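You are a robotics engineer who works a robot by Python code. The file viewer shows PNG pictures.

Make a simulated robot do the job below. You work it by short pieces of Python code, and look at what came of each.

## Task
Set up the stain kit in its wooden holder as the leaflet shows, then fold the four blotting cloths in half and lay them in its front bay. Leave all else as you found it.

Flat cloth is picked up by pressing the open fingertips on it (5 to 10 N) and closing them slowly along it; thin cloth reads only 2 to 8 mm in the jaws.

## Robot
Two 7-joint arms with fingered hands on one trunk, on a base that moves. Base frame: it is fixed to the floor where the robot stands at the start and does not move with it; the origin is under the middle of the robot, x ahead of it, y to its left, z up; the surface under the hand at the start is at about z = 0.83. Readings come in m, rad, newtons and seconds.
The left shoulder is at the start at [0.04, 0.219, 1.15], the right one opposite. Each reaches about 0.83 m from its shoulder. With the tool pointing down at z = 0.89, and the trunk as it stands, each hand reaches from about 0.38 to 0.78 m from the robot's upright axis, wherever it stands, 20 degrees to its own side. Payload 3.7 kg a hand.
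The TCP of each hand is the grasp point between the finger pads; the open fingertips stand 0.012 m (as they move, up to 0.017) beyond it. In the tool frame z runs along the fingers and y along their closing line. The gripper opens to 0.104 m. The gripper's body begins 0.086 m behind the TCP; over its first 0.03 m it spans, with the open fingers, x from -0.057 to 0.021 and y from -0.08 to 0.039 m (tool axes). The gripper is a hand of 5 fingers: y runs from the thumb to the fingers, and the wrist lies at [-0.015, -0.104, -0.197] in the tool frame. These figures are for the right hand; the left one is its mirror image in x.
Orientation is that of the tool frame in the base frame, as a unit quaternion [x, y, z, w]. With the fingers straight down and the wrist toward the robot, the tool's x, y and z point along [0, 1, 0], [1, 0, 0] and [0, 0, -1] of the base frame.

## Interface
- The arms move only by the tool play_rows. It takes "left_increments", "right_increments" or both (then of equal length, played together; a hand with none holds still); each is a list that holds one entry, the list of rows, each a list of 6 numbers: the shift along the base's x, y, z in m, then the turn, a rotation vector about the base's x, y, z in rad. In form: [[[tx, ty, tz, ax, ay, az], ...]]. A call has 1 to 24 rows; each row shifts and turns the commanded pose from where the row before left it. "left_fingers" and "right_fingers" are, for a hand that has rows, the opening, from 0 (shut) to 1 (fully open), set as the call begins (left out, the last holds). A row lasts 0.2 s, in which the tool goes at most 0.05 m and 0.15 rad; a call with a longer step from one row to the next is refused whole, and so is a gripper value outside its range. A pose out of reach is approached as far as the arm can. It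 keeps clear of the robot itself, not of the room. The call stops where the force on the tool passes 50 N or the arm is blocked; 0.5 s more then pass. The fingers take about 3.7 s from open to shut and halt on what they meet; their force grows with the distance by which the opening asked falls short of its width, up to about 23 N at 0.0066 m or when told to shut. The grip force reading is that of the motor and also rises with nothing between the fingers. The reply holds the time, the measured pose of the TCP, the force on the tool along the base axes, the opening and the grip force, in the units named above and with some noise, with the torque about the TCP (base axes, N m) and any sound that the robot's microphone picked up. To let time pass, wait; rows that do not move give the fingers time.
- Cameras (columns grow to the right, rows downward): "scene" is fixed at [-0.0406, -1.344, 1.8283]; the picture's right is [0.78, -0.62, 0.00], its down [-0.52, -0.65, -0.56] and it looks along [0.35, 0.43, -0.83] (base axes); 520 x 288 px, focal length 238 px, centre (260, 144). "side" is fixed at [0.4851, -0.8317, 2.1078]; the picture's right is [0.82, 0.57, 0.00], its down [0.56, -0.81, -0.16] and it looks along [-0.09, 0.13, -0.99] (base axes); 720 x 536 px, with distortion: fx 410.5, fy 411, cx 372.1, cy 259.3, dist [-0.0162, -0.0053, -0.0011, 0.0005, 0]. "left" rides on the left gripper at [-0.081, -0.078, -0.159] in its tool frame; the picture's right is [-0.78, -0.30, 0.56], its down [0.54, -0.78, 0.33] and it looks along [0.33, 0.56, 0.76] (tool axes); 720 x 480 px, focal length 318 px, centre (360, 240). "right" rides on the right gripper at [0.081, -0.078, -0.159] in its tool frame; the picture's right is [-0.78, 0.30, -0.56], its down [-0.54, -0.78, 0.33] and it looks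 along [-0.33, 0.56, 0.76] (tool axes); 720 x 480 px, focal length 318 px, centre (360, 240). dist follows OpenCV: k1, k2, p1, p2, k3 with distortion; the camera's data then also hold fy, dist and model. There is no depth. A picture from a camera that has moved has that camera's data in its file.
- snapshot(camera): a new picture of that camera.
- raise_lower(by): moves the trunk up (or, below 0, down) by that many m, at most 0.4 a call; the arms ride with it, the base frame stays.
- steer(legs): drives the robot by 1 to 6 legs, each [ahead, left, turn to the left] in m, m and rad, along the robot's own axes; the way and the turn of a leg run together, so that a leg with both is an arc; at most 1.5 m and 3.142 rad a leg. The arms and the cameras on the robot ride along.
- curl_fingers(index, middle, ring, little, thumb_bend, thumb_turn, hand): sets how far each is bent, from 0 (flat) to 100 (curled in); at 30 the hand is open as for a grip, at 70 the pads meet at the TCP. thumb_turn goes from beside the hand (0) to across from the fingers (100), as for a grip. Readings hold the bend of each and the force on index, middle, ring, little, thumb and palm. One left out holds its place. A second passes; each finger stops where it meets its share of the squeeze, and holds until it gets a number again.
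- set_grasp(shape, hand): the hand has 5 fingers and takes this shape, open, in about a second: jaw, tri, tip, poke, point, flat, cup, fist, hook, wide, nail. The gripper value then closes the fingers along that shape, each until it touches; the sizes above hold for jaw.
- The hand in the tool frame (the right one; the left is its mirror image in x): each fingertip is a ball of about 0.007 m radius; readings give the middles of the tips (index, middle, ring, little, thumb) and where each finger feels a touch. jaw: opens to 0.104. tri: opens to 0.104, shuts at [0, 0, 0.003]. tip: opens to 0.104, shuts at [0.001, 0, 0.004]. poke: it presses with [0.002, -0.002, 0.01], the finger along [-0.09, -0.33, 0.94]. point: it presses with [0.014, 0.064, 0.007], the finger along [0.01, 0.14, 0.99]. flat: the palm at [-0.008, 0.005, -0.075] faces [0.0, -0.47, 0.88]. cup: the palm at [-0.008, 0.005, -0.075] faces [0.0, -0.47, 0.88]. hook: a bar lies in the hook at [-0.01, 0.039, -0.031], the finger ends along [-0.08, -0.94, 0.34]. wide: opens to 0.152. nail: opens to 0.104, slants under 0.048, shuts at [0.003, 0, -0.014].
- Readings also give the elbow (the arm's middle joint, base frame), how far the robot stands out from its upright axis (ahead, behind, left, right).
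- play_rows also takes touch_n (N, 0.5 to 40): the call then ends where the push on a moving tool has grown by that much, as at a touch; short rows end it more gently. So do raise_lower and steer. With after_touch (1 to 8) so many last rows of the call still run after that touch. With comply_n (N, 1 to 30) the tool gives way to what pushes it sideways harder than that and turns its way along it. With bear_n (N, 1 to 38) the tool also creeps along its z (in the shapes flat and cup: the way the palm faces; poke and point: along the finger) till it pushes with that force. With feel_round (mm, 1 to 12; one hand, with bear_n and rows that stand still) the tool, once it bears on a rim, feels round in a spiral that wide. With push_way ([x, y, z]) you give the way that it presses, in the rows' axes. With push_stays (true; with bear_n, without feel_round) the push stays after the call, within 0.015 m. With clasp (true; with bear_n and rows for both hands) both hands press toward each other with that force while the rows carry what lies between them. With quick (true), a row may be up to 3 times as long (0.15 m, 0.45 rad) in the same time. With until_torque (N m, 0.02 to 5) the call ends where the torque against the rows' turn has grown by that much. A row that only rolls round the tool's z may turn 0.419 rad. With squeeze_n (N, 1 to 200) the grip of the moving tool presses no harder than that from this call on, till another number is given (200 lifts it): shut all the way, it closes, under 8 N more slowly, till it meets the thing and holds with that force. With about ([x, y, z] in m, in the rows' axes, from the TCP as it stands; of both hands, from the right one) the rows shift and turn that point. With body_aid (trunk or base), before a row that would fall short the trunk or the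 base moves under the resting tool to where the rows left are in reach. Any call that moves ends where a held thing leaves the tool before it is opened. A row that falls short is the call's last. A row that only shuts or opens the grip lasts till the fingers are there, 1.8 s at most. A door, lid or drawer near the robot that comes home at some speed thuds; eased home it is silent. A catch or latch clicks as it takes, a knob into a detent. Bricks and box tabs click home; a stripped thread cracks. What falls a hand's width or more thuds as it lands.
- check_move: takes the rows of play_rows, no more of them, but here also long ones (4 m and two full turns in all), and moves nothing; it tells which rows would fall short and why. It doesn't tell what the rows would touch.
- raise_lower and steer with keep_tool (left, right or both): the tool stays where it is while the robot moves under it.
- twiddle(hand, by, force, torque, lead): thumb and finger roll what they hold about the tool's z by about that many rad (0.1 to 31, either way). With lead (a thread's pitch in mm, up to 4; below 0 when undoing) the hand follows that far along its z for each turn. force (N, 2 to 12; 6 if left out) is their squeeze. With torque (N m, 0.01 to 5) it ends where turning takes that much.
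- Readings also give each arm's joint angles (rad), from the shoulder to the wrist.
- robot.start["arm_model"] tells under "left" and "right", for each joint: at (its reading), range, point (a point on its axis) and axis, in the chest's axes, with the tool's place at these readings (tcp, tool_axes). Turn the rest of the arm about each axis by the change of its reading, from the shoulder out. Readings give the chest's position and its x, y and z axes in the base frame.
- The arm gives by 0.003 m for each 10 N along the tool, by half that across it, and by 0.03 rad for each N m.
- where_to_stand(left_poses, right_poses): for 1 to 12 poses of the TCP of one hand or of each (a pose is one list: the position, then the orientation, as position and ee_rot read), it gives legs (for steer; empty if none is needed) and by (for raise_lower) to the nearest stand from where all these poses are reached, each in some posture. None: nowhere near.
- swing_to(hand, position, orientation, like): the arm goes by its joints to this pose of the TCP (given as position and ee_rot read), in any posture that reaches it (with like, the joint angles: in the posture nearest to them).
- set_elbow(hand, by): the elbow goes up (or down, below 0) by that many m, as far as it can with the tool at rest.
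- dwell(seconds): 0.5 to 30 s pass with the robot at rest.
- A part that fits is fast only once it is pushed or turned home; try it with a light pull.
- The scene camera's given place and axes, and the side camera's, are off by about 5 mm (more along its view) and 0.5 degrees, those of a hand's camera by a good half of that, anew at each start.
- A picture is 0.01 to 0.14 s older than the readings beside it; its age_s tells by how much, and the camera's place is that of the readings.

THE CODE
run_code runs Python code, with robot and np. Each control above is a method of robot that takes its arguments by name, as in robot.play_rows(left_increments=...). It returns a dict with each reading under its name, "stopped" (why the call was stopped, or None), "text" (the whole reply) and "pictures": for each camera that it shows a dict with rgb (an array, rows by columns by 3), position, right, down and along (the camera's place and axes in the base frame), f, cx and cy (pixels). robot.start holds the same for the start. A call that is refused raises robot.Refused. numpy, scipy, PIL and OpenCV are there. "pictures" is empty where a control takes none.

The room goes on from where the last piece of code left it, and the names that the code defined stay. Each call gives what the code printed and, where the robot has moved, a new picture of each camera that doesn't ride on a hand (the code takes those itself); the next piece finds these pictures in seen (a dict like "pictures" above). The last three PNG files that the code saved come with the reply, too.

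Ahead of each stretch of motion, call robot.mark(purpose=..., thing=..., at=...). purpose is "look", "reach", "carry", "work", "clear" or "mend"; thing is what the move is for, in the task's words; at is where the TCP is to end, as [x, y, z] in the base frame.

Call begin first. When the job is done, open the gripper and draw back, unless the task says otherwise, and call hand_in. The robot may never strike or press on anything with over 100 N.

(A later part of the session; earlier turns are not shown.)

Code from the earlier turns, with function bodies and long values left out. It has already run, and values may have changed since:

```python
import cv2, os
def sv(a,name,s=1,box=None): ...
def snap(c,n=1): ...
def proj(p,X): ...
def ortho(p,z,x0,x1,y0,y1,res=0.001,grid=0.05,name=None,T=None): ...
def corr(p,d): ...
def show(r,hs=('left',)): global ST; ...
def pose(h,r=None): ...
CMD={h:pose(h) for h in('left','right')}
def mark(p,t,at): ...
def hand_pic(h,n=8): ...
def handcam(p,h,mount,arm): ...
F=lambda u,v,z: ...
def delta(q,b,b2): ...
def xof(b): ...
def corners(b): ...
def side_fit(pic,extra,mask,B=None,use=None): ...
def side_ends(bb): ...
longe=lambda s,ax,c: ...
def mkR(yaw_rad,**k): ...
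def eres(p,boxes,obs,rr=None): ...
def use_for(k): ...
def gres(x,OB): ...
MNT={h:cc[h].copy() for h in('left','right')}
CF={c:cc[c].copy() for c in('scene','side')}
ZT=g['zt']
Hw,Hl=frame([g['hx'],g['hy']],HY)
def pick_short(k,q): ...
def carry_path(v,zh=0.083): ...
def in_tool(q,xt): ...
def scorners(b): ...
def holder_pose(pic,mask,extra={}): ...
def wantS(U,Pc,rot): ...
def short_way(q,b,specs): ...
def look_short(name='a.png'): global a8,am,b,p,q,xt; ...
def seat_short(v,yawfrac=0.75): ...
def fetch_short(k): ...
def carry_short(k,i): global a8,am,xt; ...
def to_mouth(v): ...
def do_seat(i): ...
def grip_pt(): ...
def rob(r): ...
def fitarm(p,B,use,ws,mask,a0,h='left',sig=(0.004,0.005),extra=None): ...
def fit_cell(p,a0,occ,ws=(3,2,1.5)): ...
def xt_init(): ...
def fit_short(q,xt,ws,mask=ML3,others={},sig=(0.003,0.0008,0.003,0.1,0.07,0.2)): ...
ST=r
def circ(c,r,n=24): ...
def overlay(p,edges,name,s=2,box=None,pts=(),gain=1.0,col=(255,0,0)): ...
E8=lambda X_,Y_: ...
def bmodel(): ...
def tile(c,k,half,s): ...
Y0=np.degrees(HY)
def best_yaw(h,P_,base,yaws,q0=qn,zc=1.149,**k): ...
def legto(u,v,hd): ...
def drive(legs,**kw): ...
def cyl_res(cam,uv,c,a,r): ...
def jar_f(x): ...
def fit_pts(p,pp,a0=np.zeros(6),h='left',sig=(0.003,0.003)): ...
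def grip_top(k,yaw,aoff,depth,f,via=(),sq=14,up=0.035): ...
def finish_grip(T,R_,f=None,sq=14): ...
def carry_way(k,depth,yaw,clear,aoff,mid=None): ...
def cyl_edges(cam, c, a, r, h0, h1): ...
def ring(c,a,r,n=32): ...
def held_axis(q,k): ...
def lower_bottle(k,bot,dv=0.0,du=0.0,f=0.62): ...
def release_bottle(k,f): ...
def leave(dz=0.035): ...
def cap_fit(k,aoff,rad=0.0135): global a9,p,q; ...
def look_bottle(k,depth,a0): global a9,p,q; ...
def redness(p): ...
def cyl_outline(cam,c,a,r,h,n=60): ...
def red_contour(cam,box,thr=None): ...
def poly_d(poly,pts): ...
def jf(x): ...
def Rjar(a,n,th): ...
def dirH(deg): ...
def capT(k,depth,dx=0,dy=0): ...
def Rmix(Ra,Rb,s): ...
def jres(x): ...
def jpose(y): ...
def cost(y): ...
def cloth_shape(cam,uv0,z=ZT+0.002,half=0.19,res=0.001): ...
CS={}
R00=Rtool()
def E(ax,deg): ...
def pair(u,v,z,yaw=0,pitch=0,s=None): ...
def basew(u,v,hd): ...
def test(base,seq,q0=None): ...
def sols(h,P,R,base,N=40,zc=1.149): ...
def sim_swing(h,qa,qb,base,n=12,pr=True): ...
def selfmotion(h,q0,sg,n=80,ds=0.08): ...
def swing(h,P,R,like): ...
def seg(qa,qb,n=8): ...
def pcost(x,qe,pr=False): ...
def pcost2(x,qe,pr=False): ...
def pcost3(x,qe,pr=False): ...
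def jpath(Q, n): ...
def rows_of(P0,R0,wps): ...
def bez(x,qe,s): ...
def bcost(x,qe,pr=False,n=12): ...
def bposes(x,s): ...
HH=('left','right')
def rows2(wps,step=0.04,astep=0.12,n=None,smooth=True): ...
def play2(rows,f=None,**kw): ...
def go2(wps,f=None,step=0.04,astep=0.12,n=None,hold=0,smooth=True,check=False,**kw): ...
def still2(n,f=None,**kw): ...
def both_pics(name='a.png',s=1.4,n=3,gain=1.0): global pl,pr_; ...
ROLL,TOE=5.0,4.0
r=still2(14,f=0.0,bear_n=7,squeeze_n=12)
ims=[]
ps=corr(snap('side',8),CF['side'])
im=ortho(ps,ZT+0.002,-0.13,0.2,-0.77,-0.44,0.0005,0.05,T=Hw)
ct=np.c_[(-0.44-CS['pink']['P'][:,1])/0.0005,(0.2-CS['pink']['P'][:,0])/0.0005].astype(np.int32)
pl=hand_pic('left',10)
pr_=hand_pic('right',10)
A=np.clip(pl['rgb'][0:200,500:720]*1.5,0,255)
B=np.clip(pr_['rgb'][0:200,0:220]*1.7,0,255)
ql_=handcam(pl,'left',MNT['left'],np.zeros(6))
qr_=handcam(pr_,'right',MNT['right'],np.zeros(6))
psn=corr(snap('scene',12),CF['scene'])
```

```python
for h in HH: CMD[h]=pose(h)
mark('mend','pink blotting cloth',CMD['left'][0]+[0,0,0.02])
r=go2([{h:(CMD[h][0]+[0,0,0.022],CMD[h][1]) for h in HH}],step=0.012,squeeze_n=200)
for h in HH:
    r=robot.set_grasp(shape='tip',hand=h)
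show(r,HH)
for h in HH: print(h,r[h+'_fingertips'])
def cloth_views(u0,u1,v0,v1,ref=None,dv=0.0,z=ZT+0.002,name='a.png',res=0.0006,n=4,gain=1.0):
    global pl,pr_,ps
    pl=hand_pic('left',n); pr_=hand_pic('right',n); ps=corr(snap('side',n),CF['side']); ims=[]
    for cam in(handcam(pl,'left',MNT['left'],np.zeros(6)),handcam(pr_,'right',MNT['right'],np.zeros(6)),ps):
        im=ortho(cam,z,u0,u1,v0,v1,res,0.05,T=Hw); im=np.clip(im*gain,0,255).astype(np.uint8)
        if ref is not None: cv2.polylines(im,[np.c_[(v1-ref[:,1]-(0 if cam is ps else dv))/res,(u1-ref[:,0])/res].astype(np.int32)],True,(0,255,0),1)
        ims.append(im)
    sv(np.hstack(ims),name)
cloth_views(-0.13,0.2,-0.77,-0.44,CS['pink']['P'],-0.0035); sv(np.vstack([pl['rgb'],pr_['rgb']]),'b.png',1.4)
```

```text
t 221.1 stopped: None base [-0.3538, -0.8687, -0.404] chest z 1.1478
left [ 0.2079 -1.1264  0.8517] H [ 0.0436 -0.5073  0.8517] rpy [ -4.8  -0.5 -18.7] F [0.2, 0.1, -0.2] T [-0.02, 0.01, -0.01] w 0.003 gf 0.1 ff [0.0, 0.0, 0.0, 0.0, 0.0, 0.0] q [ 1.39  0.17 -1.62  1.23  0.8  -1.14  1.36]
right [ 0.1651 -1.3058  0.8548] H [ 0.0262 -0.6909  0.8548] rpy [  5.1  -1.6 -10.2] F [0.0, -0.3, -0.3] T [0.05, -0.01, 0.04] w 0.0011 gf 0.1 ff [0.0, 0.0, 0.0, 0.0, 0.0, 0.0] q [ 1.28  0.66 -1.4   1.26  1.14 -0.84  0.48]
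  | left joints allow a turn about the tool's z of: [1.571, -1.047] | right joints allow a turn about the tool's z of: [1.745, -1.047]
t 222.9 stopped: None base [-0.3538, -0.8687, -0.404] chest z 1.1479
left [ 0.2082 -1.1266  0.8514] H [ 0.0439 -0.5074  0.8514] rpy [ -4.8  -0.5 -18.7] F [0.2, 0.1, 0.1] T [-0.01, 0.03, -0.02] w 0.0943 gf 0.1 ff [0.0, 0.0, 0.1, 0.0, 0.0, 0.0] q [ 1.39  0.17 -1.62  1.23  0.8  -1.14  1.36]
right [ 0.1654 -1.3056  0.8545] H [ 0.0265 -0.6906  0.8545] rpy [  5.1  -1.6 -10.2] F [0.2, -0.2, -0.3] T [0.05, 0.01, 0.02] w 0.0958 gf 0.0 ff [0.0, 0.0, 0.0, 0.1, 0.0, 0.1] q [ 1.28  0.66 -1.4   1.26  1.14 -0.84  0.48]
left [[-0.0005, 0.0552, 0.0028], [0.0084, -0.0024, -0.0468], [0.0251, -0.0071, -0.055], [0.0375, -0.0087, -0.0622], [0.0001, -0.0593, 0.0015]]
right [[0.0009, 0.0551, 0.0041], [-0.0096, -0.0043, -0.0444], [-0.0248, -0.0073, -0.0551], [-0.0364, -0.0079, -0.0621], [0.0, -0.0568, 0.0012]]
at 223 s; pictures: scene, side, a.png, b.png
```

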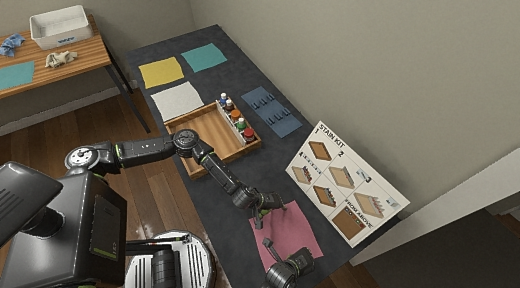

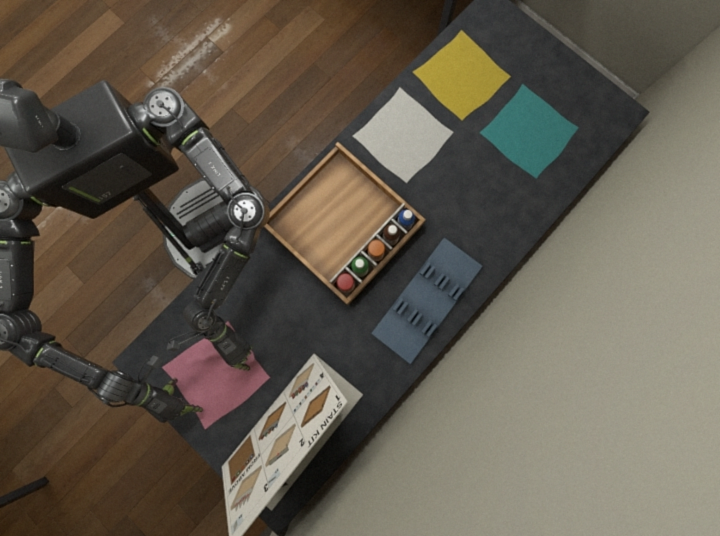

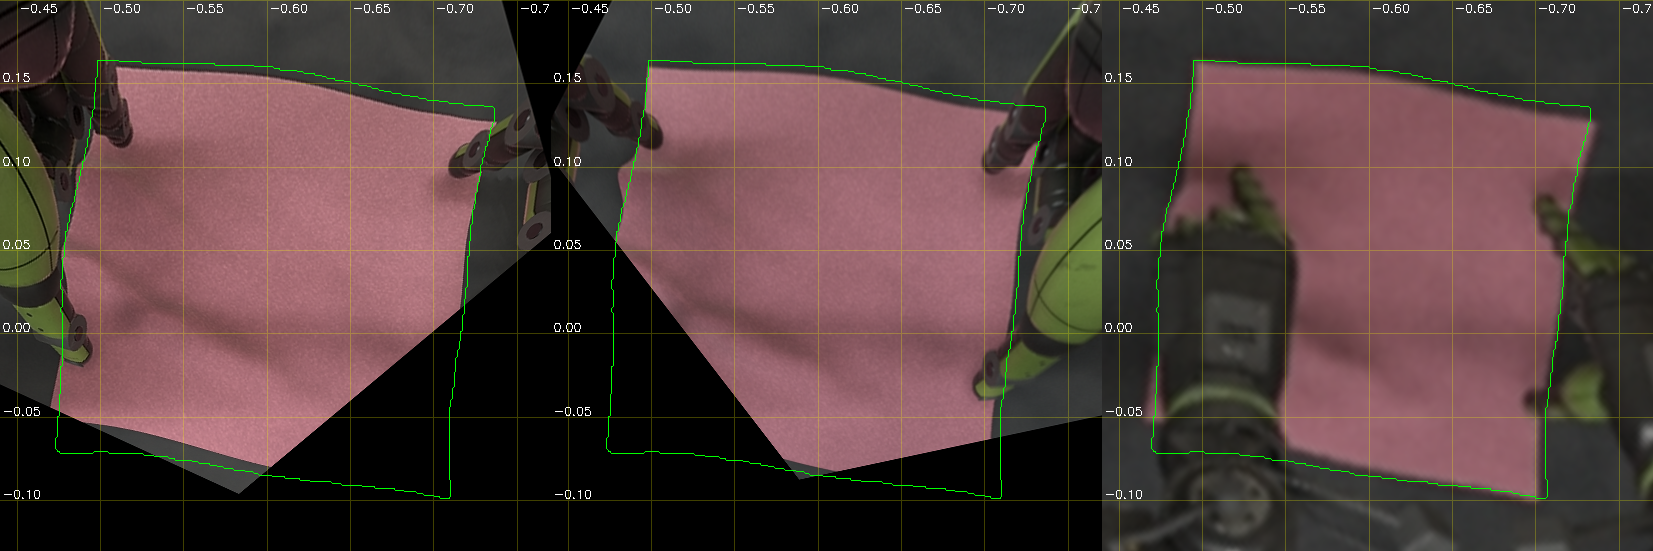

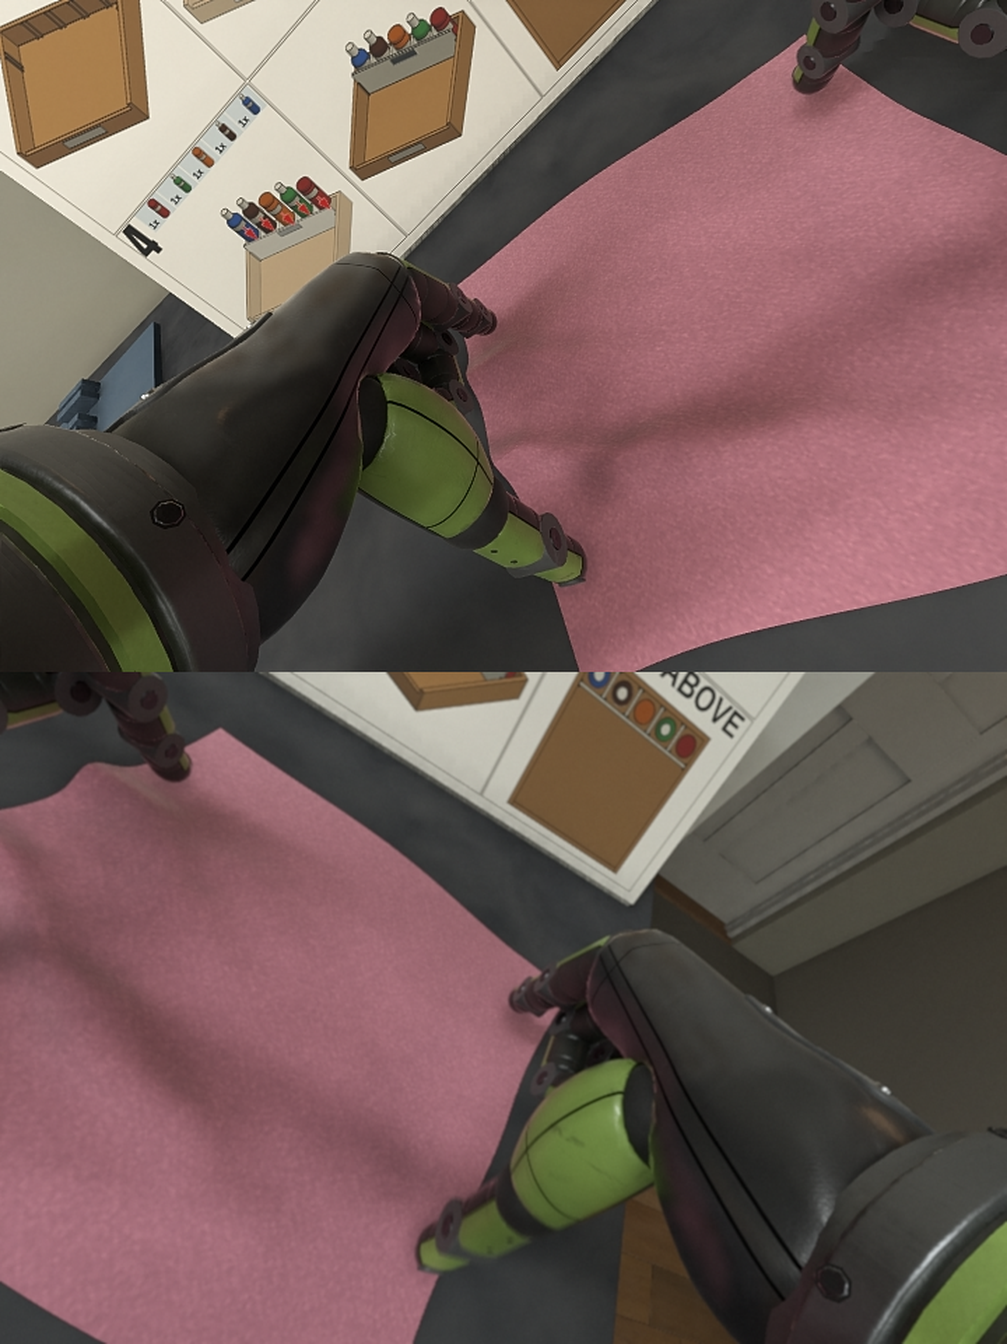

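```python
def hand_at(h,u,v,z,yaw,pitch):
    sg=1 if h=='left' else -1
    return (F(u,v,z),E('z',Y0+yaw)@E('y',-pitch)@E('z',-sg*TOE)@E('x',-sg*ROLL)@R00)
def diag(r):
    for h in HH:
        P_,R_=pose(h,r); f=R_.T@(np.array(r.get(h+'_mean force',r[h+'_wrist_force']))-F0[h]); f1=R_.T@(np.array(r[h+'_wrist_force'])-F0[h]); t=R_.T@(np.array(r[h+'_wrist_torque'])-T0[h]); tp=np.array(r[h+'_fingertips'])
        print('  ',h,'z',round(P_[2]-ZT,4),'Fy,Fz',f1[1:].round(1),'mean',f[1:].round(1),'Tx',t[0].round(2),'index',tp[0,1:],'thumb',tp[4,1:],'w',r[h+'_grip_width'],'gf',r[h+'_grip_force'],'ff',np.array(r[h+'_finger forces'])[[0,4]])
F0={h:np.zeros(3) for h in HH}; T0={'left':np.array([-0.015,0.015,-0.015]),'right':np.array([0.055,0.0,0.03])}
ROLL,TOE=5.0,1.0
W=[{'left':hand_at('left',0.0545,-0.508,0.019,-9,1.0),'right':hand_at('right',0.017,-0.692,0.021,-9,1.3)}]
t=robot.check_move(**{h+'_increments':[rows2(W)[h]] for h in HH})['text']; print(t)
assert t.startswith('every')
mark('reach','pink blotting cloth',W[0]['left'][0])
r=go2(W,f=0.9,n=3,smooth=False)
r=still2(7,bear_n=8); diag(r)
mark('work','pink blotting cloth',CMD['left'][0])
for f_ in(0.8,0.7):
    r=still2(2,f=f_,bear_n=8); diag(r)
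both_pics()
```

```text
every row is in reach
left fingertips at the last pose, as now bent (base frame): [[0.271, -1.146, 0.835], [0.218, -1.115, 0.883], [0.219, -1.098, 0.889], [0.221, -1.085, 0.895], [0.16, -1.11, 0.835]]
right fingertips at the last pose, as now bent (base frame): [[0.209, -1.32, 0.837], [0.147, -1.318, 0.886], [0.139, -1.333, 0.892], [0.135, -1.343, 0.898], [0.098, -1.29, 0.837]]
t 226.4 stopped: None base [-0.3538, -0.8687, -0.404] chest z 1.1479
left [ 0.2177 -1.1287  0.8367] H [ 0.0536 -0.5082  0.8367] rpy [ -4.8  -1.  -18.1] F [-0.2, 0.5, 0.3] T [-0.06, 0.01, -0.01] w 0.0943 gf 0.1 ff [0.0, 0.0, 0.1, 0.0, 0.1, 0.1] q [ 1.36  0.15 -1.62  1.17  0.78 -1.11  1.35]
right [ 0.1556 -1.306   0.84  ] H [ 0.0168 -0.6924  0.84  ] rpy [  5.1  -1.2 -16. ] F [0.1, -0.4, -0.1] T [0.07, 0.01, 0.04] w 0.0932 gf 0.0 ff [0.1, 0.0, 0.0, 0.0, 0.1, 0.0] q [ 1.25  0.68 -1.41  1.32  1.02 -0.86  0.67]
  | left joints allow a turn about the tool's z of: [1.571, -0.873] | right joints allow a turn about the tool's z of: [1.745, -1.222]
t 228.1 stopped: None base [-0.3538, -0.8687, -0.404] chest z 1.1481
left [ 0.2187 -1.1298  0.8287] H [ 0.0548 -0.5091  0.8287] rpy [ -5.   -0.6 -18.1] F [1.1, 0.6, 7.0] T [0.08, 0.36, -0.06] w 0.0932 gf 0.1 ff [0.0, 0.0, 0.0, 0.0, 0.3, 0.1] q [ 1.35  0.14 -1.62  1.13  0.78 -1.09  1.34]
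right [ 0.157  -1.3054  0.8322] H [ 0.0181 -0.6916  0.8322] rpy [  5.2  -1.1 -16.1] F [1.1, -1.2, 8.6] T [0.17, 0.45, 0.07] w 0.0921 gf 0.0 ff [0.0, 0.0, 0.0, 0.0, 0.1, 0.1] q [ 1.24  0.66 -1.41  1.29  1.02 -0.84  0.65]
  | left joints allow a turn about the tool's z of: [1.396, -0.873] | right joints allow a turn about the tool's z of: [1.745, -1.222]
   left z 0.009 Fy,Fz [ 0.9 -7. ] mean [ 0.8 -4.4] Tx 0.36 index [0.0537 0.0041] thumb [-0.0557  0.0033] w 0.0932 gf 0.1 ff [0.  0.3]
   right z 0.0125 Fy,Fz [ 1.5 -8.6] mean [ 0.7 -4.6] Tx 0.47 index [0.054  0.0043] thumb [-0.0555  0.0037] w 0.0921 gf 0.0 ff [0.  0.1]
t 229.6 stopped: stopped in row 2 (right hand): the held thing left the tool; the commanded pose is now the measured one base [-0.3535, -0.8688, -0.404] chest z 1.1477
left [ 0.2154 -1.1314  0.8299] H [ 0.0517 -0.5112  0.8299] rpy [ -5.   -0.2 -18.4] F [-1.2, 0.5, 1.4] T [-0.01, 0.01, 0.01] w 0.0274 gf 5.4 ff [0.0, 0.1, 0.0, 0.0, 0.0, 0.0] q [ 1.35  0.14 -1.62  1.14  0.79 -1.1   1.34]
right [ 0.1565 -1.3053  0.8319] H [ 0.0176 -0.6916  0.8319] rpy [  5.3  -0.7 -16.1] F [-0.3, 0.1, 0.9] T [0.0, -0.1, 0.04] w 0.0858 gf 0.2 ff [0.0, 0.1, 0.0, 0.0, 0.0, 0.0] q [ 1.24  0.67 -1.41  1.3   1.02 -0.85  0.66]
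  | left joints allow a turn about the tool's z of: [1.396, -0.873] | right joints allow a turn about the tool's z of: [1.745, -1.047] | stopped in row 2 (right hand): the held thing left the tool; the commanded pose is now the measured one
   left z 0.0102 Fy,Fz [-1.3 -1.4] mean [ -4.  -10.7] Tx -0.01 index [0.0142 0.0032] thumb [-0.0174  0.0022] w 0.0274 gf 5.4 ff [0. 0.]
   right z 0.0122 Fy,Fz [-0.3 -0.9] mean [-3.4 -9.8] Tx -0.11 index [0.0487 0.0032] thumb [-0.059   0.0008] w 0.0858 gf 0.2 ff [0. 0.]
t 231.2 stopped: stopped in row 2 (right hand): the held thing left the tool; the commanded pose is now the measured one base [-0.3538, -0.8687, -0.404] chest z 1.1479
left [ 0.2146 -1.1317  0.8305] H [ 0.051  -0.5116  0.8305] rpy [ -5.1  -0.3 -18.4] F [-4.1, 2.3, 7.0] T [0.06, 0.33, -0.05] w 0.0544 gf 14.9 ff [0.0, 0.1, 0.1, 0.1, 0.0, 0.0] q [ 1.35  0.14 -1.62  1.14  0.79 -1.09  1.34]
right [ 0.1548 -1.3036  0.8326] H [ 0.0157 -0.6901  0.8326] rpy [  5.3  -0.6 -15.9] F [0.2, 0.5, -0.4] T [-0.04, -0.02, -0.03] w 0.0781 gf 0.1 ff [0.0, 0.0, 0.0, 0.0, 0.1, 0.0] q [ 1.24  0.66 -1.4   1.3   1.02 -0.86  0.66]
  | left joints allow a turn about the tool's z of: [1.396, -0.873] | right joints allow a turn about the tool's z of: [1.745, -1.047] | stopped in row 2 (right hand): the held thing left the tool; the commanded pose is now the measured one
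   left z 0.0108 Fy,Fz [-4.6 -7.1] mean [-0.2 -1. ] Tx 0.32 index [0.0269 0.0039] thumb [-0.0387  0.0026] w 0.0544 gf 14.9 ff [0. 0.]
   right z 0.0129 Fy,Fz [0.1 0.4] mean [-5.4 -9.3] Tx -0.05 index [0.0451 0.0048] thumb [-0.0514  0.0018] w 0.0781 gf 0.1 ff [0.  0.1]
at 231 s; pictures: scene, side, a.png
```

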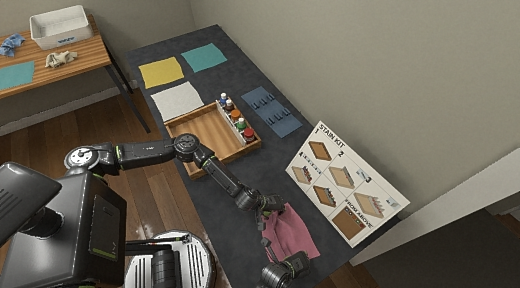

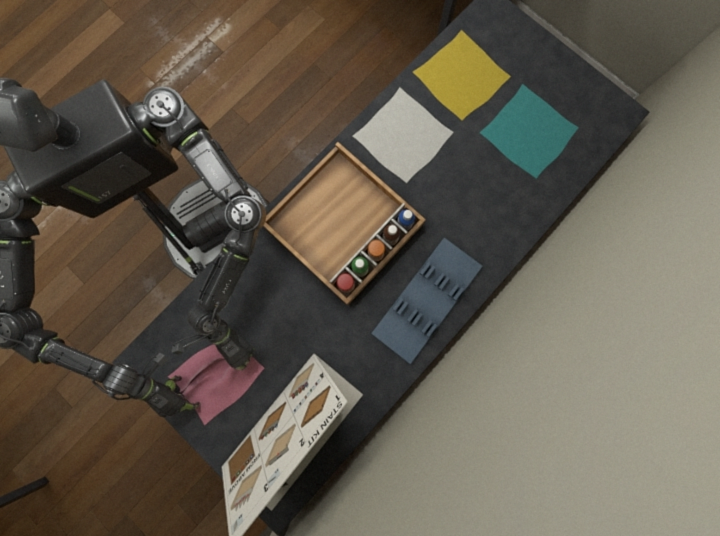

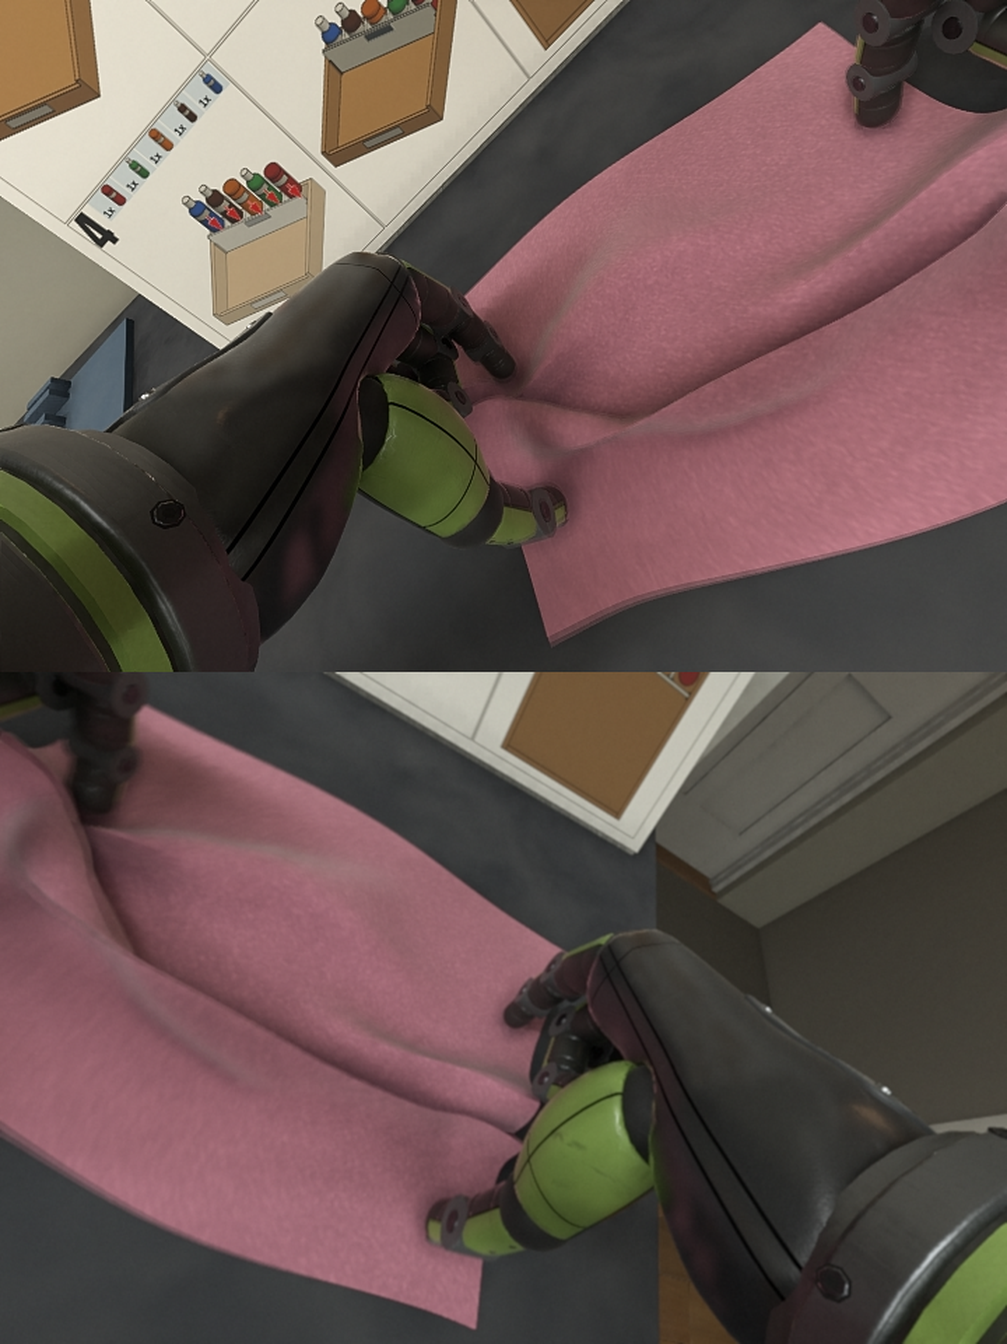

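```python
cloth_views(-0.13,0.2,-0.77,-0.44,CS['pink']['P'],-0.0035,res=0.0006)
print(ST['text'])
for h in HH:
    P_,R_=pose(h); print(h,[(Hl(P_+R_@ST[h+'_fingertips'][i])-[0,0,ZT]).round(4) for i in(0,4)])
psn=corr(snap('scene',12),CF['scene']); sv(np.clip(psn['rgb']*1.3,0,255),'b.png',9,(225,180,345,288))
sv(np.vstack([pl['rgb'],pr_['rgb']]),'c.png',1.4)
```

```text
time: 231.2
left_position: [0.2146, -1.1317, 0.8305]
left_ee_rot: [0.81, 0.584, -0.035, 0.028]
left_wrist_force: [-4.1, 2.3, 7.0]
left_mean force: [-0.03, 0.42, 1.0]
left_wrist_torque: [0.06, 0.33, -0.05]
left_grip_width: 0.0544
left_grip_force: 14.9
left_shape: tip
left_bend: [54.0, 95.0, 97.0, 98.0, 44.0, 100.0]
left_finger forces: [0.0, 0.1, 0.1, 0.1, 0.0, 0.0]
left_fingertips: [[-0.0008, 0.0269, 0.0039], [0.0074, -0.0046, -0.05], [0.0253, -0.0079, -0.0592], [0.0363, -0.0069, -0.0647], [0.0004, -0.0387, 0.0026]]
left_joint angles: [1.346, 0.136, -1.616, 1.14, 0.787, -1.094, 1.335]
left_elbow: [0.063, -0.7831, 1.0768]
right_position: [0.1548, -1.3036, 0.8326]
right_ee_rot: [0.797, 0.602, 0.04, -0.024]
right_wrist_force: [0.2, 0.5, -0.4]
right_mean force: [-5.45, 0.96, 9.25]
right_wrist_torque: [-0.04, -0.02, -0.03]
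right_grip_width: 0.0781
right_grip_force: 0.1
right_shape: tip
right_bend: [40.0, 93.0, 95.0, 96.0, 39.0, 100.0]
right_finger forces: [0.0, 0.0, 0.0, 0.0, 0.1, 0.0]
right_fingertips: [[-0.0001, 0.0451, 0.0048], [-0.009, -0.0043, -0.0472], [-0.0246, -0.0068, -0.0547], [-0.0364, -0.0079, -0.0621], [-0.0009, -0.0514, 0.0018]]
right_joint angles: [1.236, 0.665, -1.403, 1.299, 1.025, -0.857, 0.656]
right_elbow: [-0.2459, -1.349, 1.0661]
left joints allow a turn about the tool's z of: [1.396, -0.873]
right joints allow a turn about the tool's z of: [1.745, -1.047]
trunk travel left (down, up): [-0.386, 0.086]
robot x, y, heading: [-0.3538, -0.8687, -0.404]
stands out: [0.7, 0.35, 0.31, 0.47]
chest position: [-0.3516, -0.8704, 1.1479]
chest axes: [[0.9191, -0.3939, -0.0019], [0.3939, 0.9191, 0.0012], [0.0013, -0.0018, 1.0]]
stopped in row 2 (right hand): the held thing left the tool; the commanded pose is now the measured one
left [array([ 0.0773, -0.5176,  0.0071]), array([ 0.013 , -0.5044,  0.008 ])]
right [array([ 0.0605, -0.696 ,  0.0086]), array([-0.0353, -0.6838,  0.0105])]
at 232 s; pictures: a.png, b.png, c.png
```

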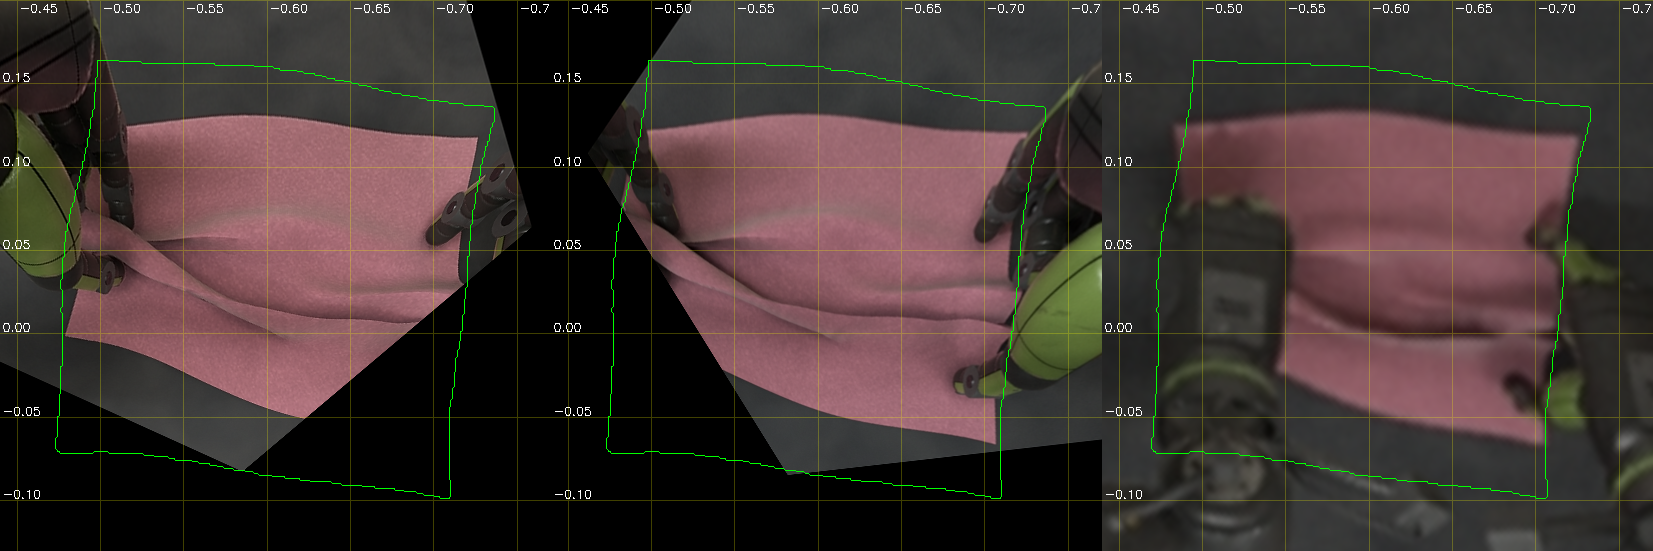

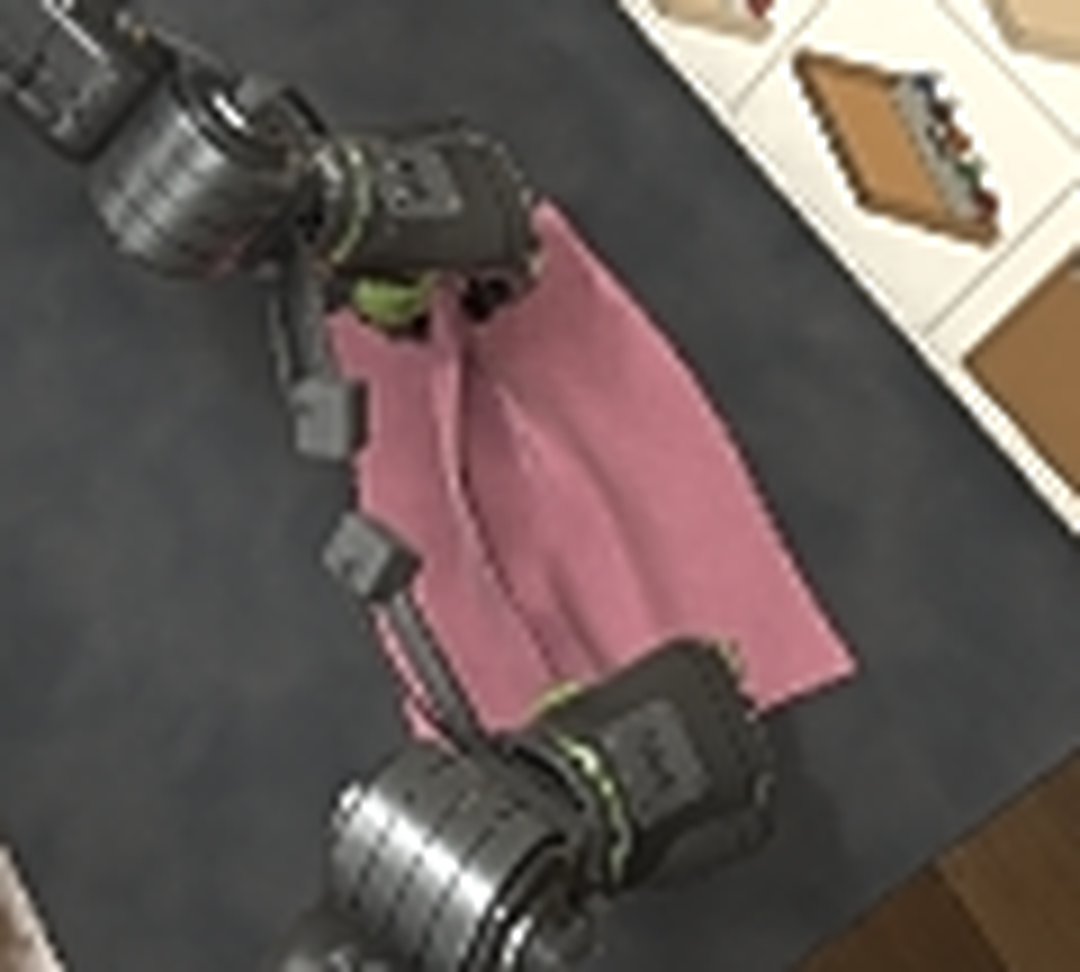

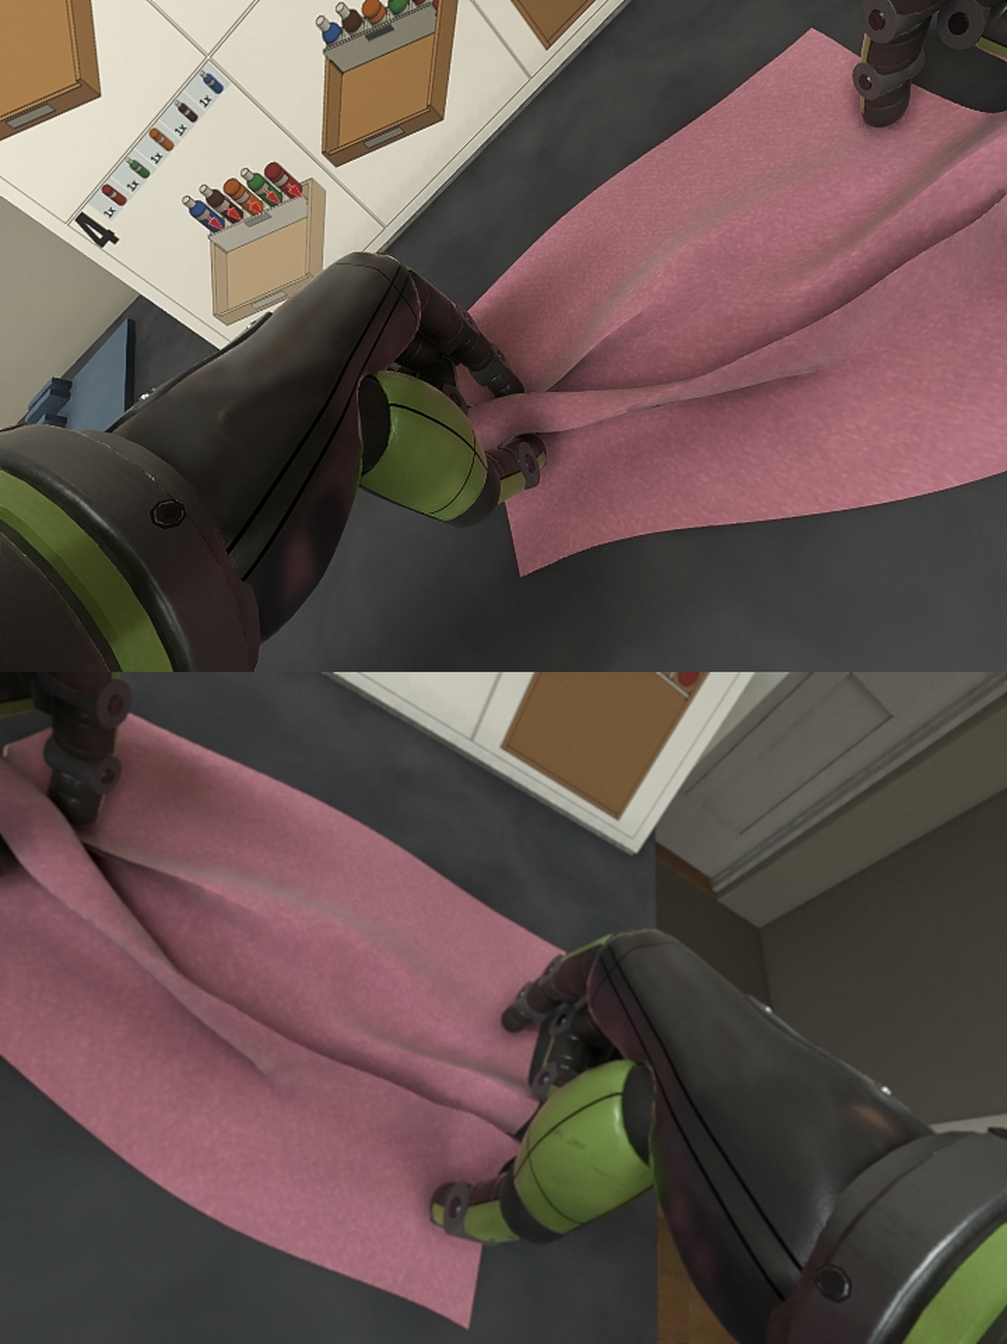

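```python
r=robot.snapshot(camera='left'); print(r.keys()); print(r['text'])
```

```text
dict_keys(['stopped', 'text', 'taken', 'pictures'])
taken
at 232 s; pictures: none, as the robot has not moved
```

```python
mark('mend','pink blotting cloth',F(-0.1,-0.5,0.01))
r=robot.play_rows(left_increments=[[[0.0]*6]],left_fingers=0.75); show(r,HH); diag(r)
for h in HH: CMD[h]=pose(h)
cloth_views(-0.13,0.2,-0.77,-0.44,CS['pink']['P'],-0.0035,res=0.0006)
for h in HH:
    P_,R_=pose(h); print(h,[(Hl(P_+R_@ST[h+'_fingertips'][i])-[0,0,ZT]).round(4) for i in(0,4)])
sv(np.vstack([pl['rgb'],pr_['rgb']]),'c.png',1.4)
```

```text
t 233.6 stopped: None base [-0.3538, -0.8687, -0.404] chest z 1.1479
left [ 0.2148 -1.1316  0.83  ] H [ 0.0512 -0.5115  0.83  ] rpy [ -5.1  -0.4 -18.4] F [-1.7, 1.0, 4.5] T [0.0, 0.12, -0.01] w 0.077 gf 12.2 ff [0.0, 0.0, 0.0, 0.0, 0.1, 0.1] q [ 1.35  0.14 -1.62  1.14  0.78 -1.1   1.34]
right [ 0.1549 -1.3039  0.8324] H [ 0.0159 -0.6904  0.8324] rpy [  5.3  -0.6 -15.9] F [-0.2, -0.2, -0.1] T [0.04, -0.04, 0.01] w 0.0681 gf 0.0 ff [0.1, 0.0, 0.0, 0.1, 0.1, 0.0] q [ 1.24  0.67 -1.4   1.3   1.02 -0.86  0.66]
  | left joints allow a turn about the tool's z of: [1.396, -0.873]
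   left z 0.0103 Fy,Fz [-1.9 -4.5] mean [ 0.6 -2.7] Tx 0.1 index [0.0422 0.0047] thumb [-0.0474  0.0031] w 0.077 gf 12.2 ff [0.  0.1]
   right z 0.0127 Fy,Fz [-0.1  0.1] mean [-0.9 -1.7] Tx -0.04 index [0.0431 0.0042] thumb [-0.0428  0.0022] w 0.0681 gf 0.0 ff [0.1 0.1]
left [array([ 0.0927, -0.5194,  0.0059]), array([ 0.0044, -0.5037,  0.0069])]
right [array([ 0.0587, -0.6956,  0.009 ]), array([-0.0264, -0.6838,  0.0101])]
at 234 s; pictures: scene, side, a.png, c.png
```

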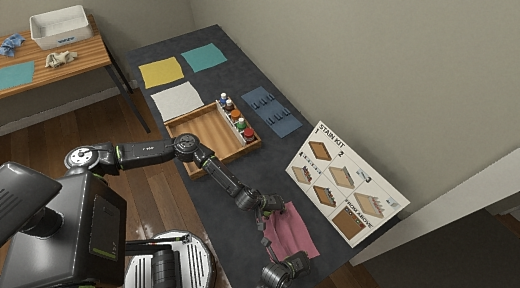

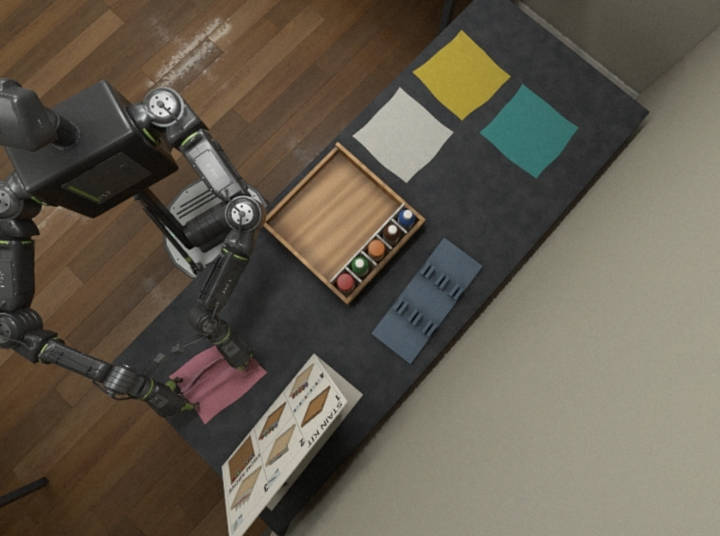

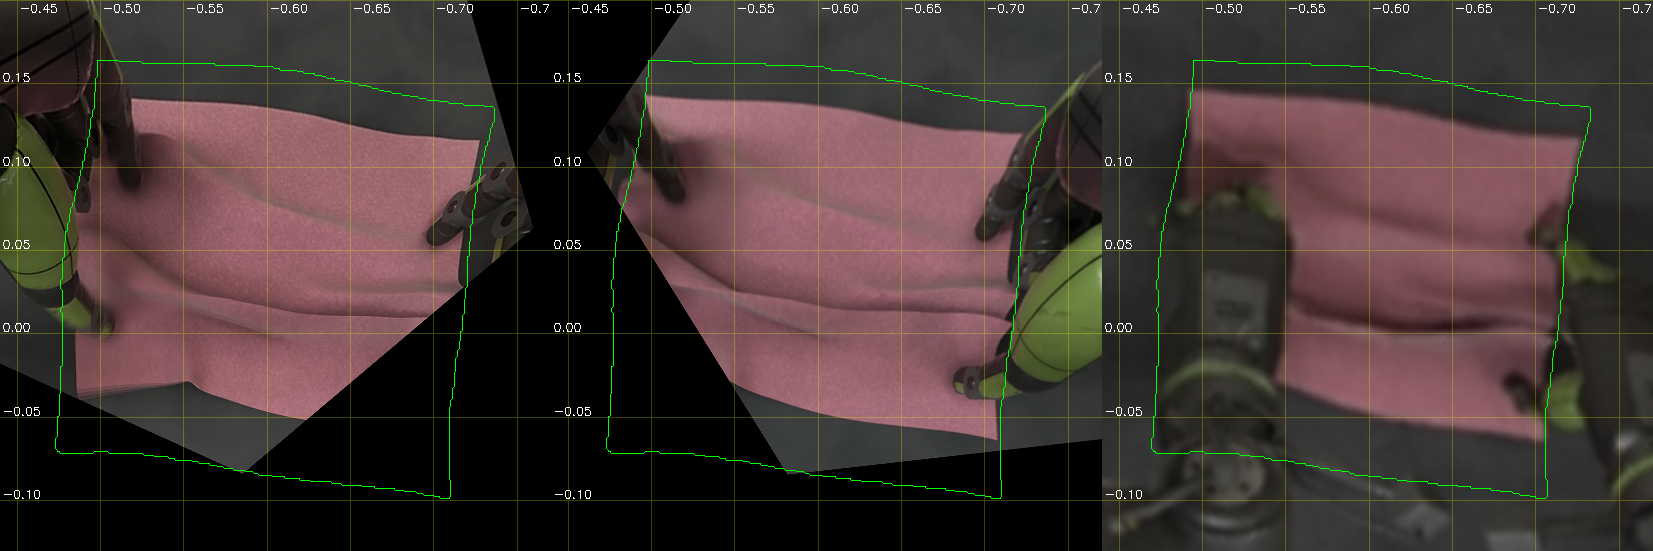

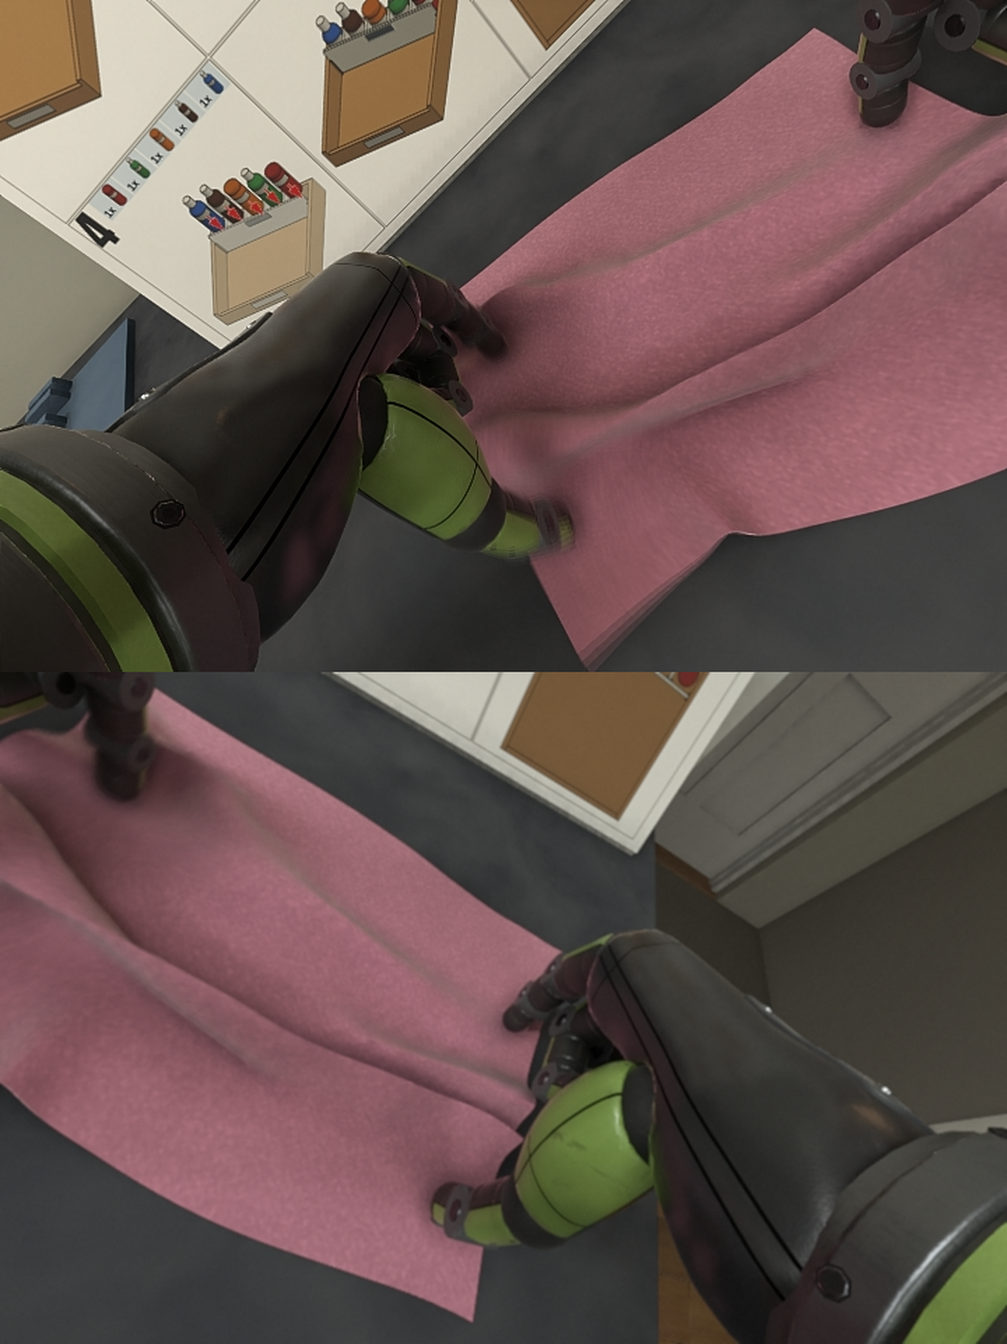

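```python
r=still2(1,f=1.0); diag(r)
for h in HH: CMD[h]=pose(h)
cloth_views(-0.13,0.2,-0.77,-0.44,CS['pink']['P'],-0.0035,res=0.0006)
for h in HH:
    P_,R_=pose(h); print(h,[(Hl(P_+R_@ST[h+'_fingertips'][i])-[0,0,ZT]).round(4) for i in(0,4)])
sv(np.vstack([pl['rgb'],pr_['rgb']]),'c.png',1.4)
```

```text
t 239.8 stopped: None base [-0.3538, -0.8687, -0.404] chest z 1.1479
left [ 0.2157 -1.1316  0.8289] H [ 0.0521 -0.5113  0.8289] rpy [ -4.9  -0.4 -18.3] F [-0.1, 0.5, 1.2] T [-0.01, 0.1, -0.03] w 0.0936 gf 0.1 ff [0.0, 0.0, 0.1, 0.0, 0.0, 0.0] q [ 1.34  0.14 -1.62  1.14  0.78 -1.09  1.34]
right [ 0.1552 -1.3042  0.832 ] H [ 0.0162 -0.6907  0.832 ] rpy [  5.3  -0.6 -15.9] F [-0.3, -0.1, 0.0] T [0.04, -0.04, 0.01] w 0.0943 gf 0.0 ff [0.0, 0.0, 0.0, 0.0, 0.0, 0.0] q [ 1.24  0.67 -1.4   1.3   1.02 -0.86  0.66]
  | left joints allow a turn about the tool's z of: [1.396, -0.873] | right joints allow a turn about the tool's z of: [1.745, -1.047]
   left z 0.0092 Fy,Fz [-0.2 -1.2] mean [ 0.1 -1. ] Tx 0.08 index [0.0581 0.0018] thumb [-0.0595  0.0024] w 0.0936 gf 0.1 ff [0. 0.]
   right z 0.0123 Fy,Fz [-0.3 -0. ] mean [-0.1  0. ] Tx -0.04 index [0.0546 0.0042] thumb [-0.0596  0.0016] w 0.0943 gf 0.0 ff [0. 0.]
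left [array([ 0.1092, -0.5219,  0.0078]), array([-0.0066, -0.5014,  0.0064])]
right [array([ 0.0706, -0.6964,  0.0088]), array([-0.0428, -0.6824,  0.0101])]
at 240 s; pictures: scene, side, a.png, c.png
```

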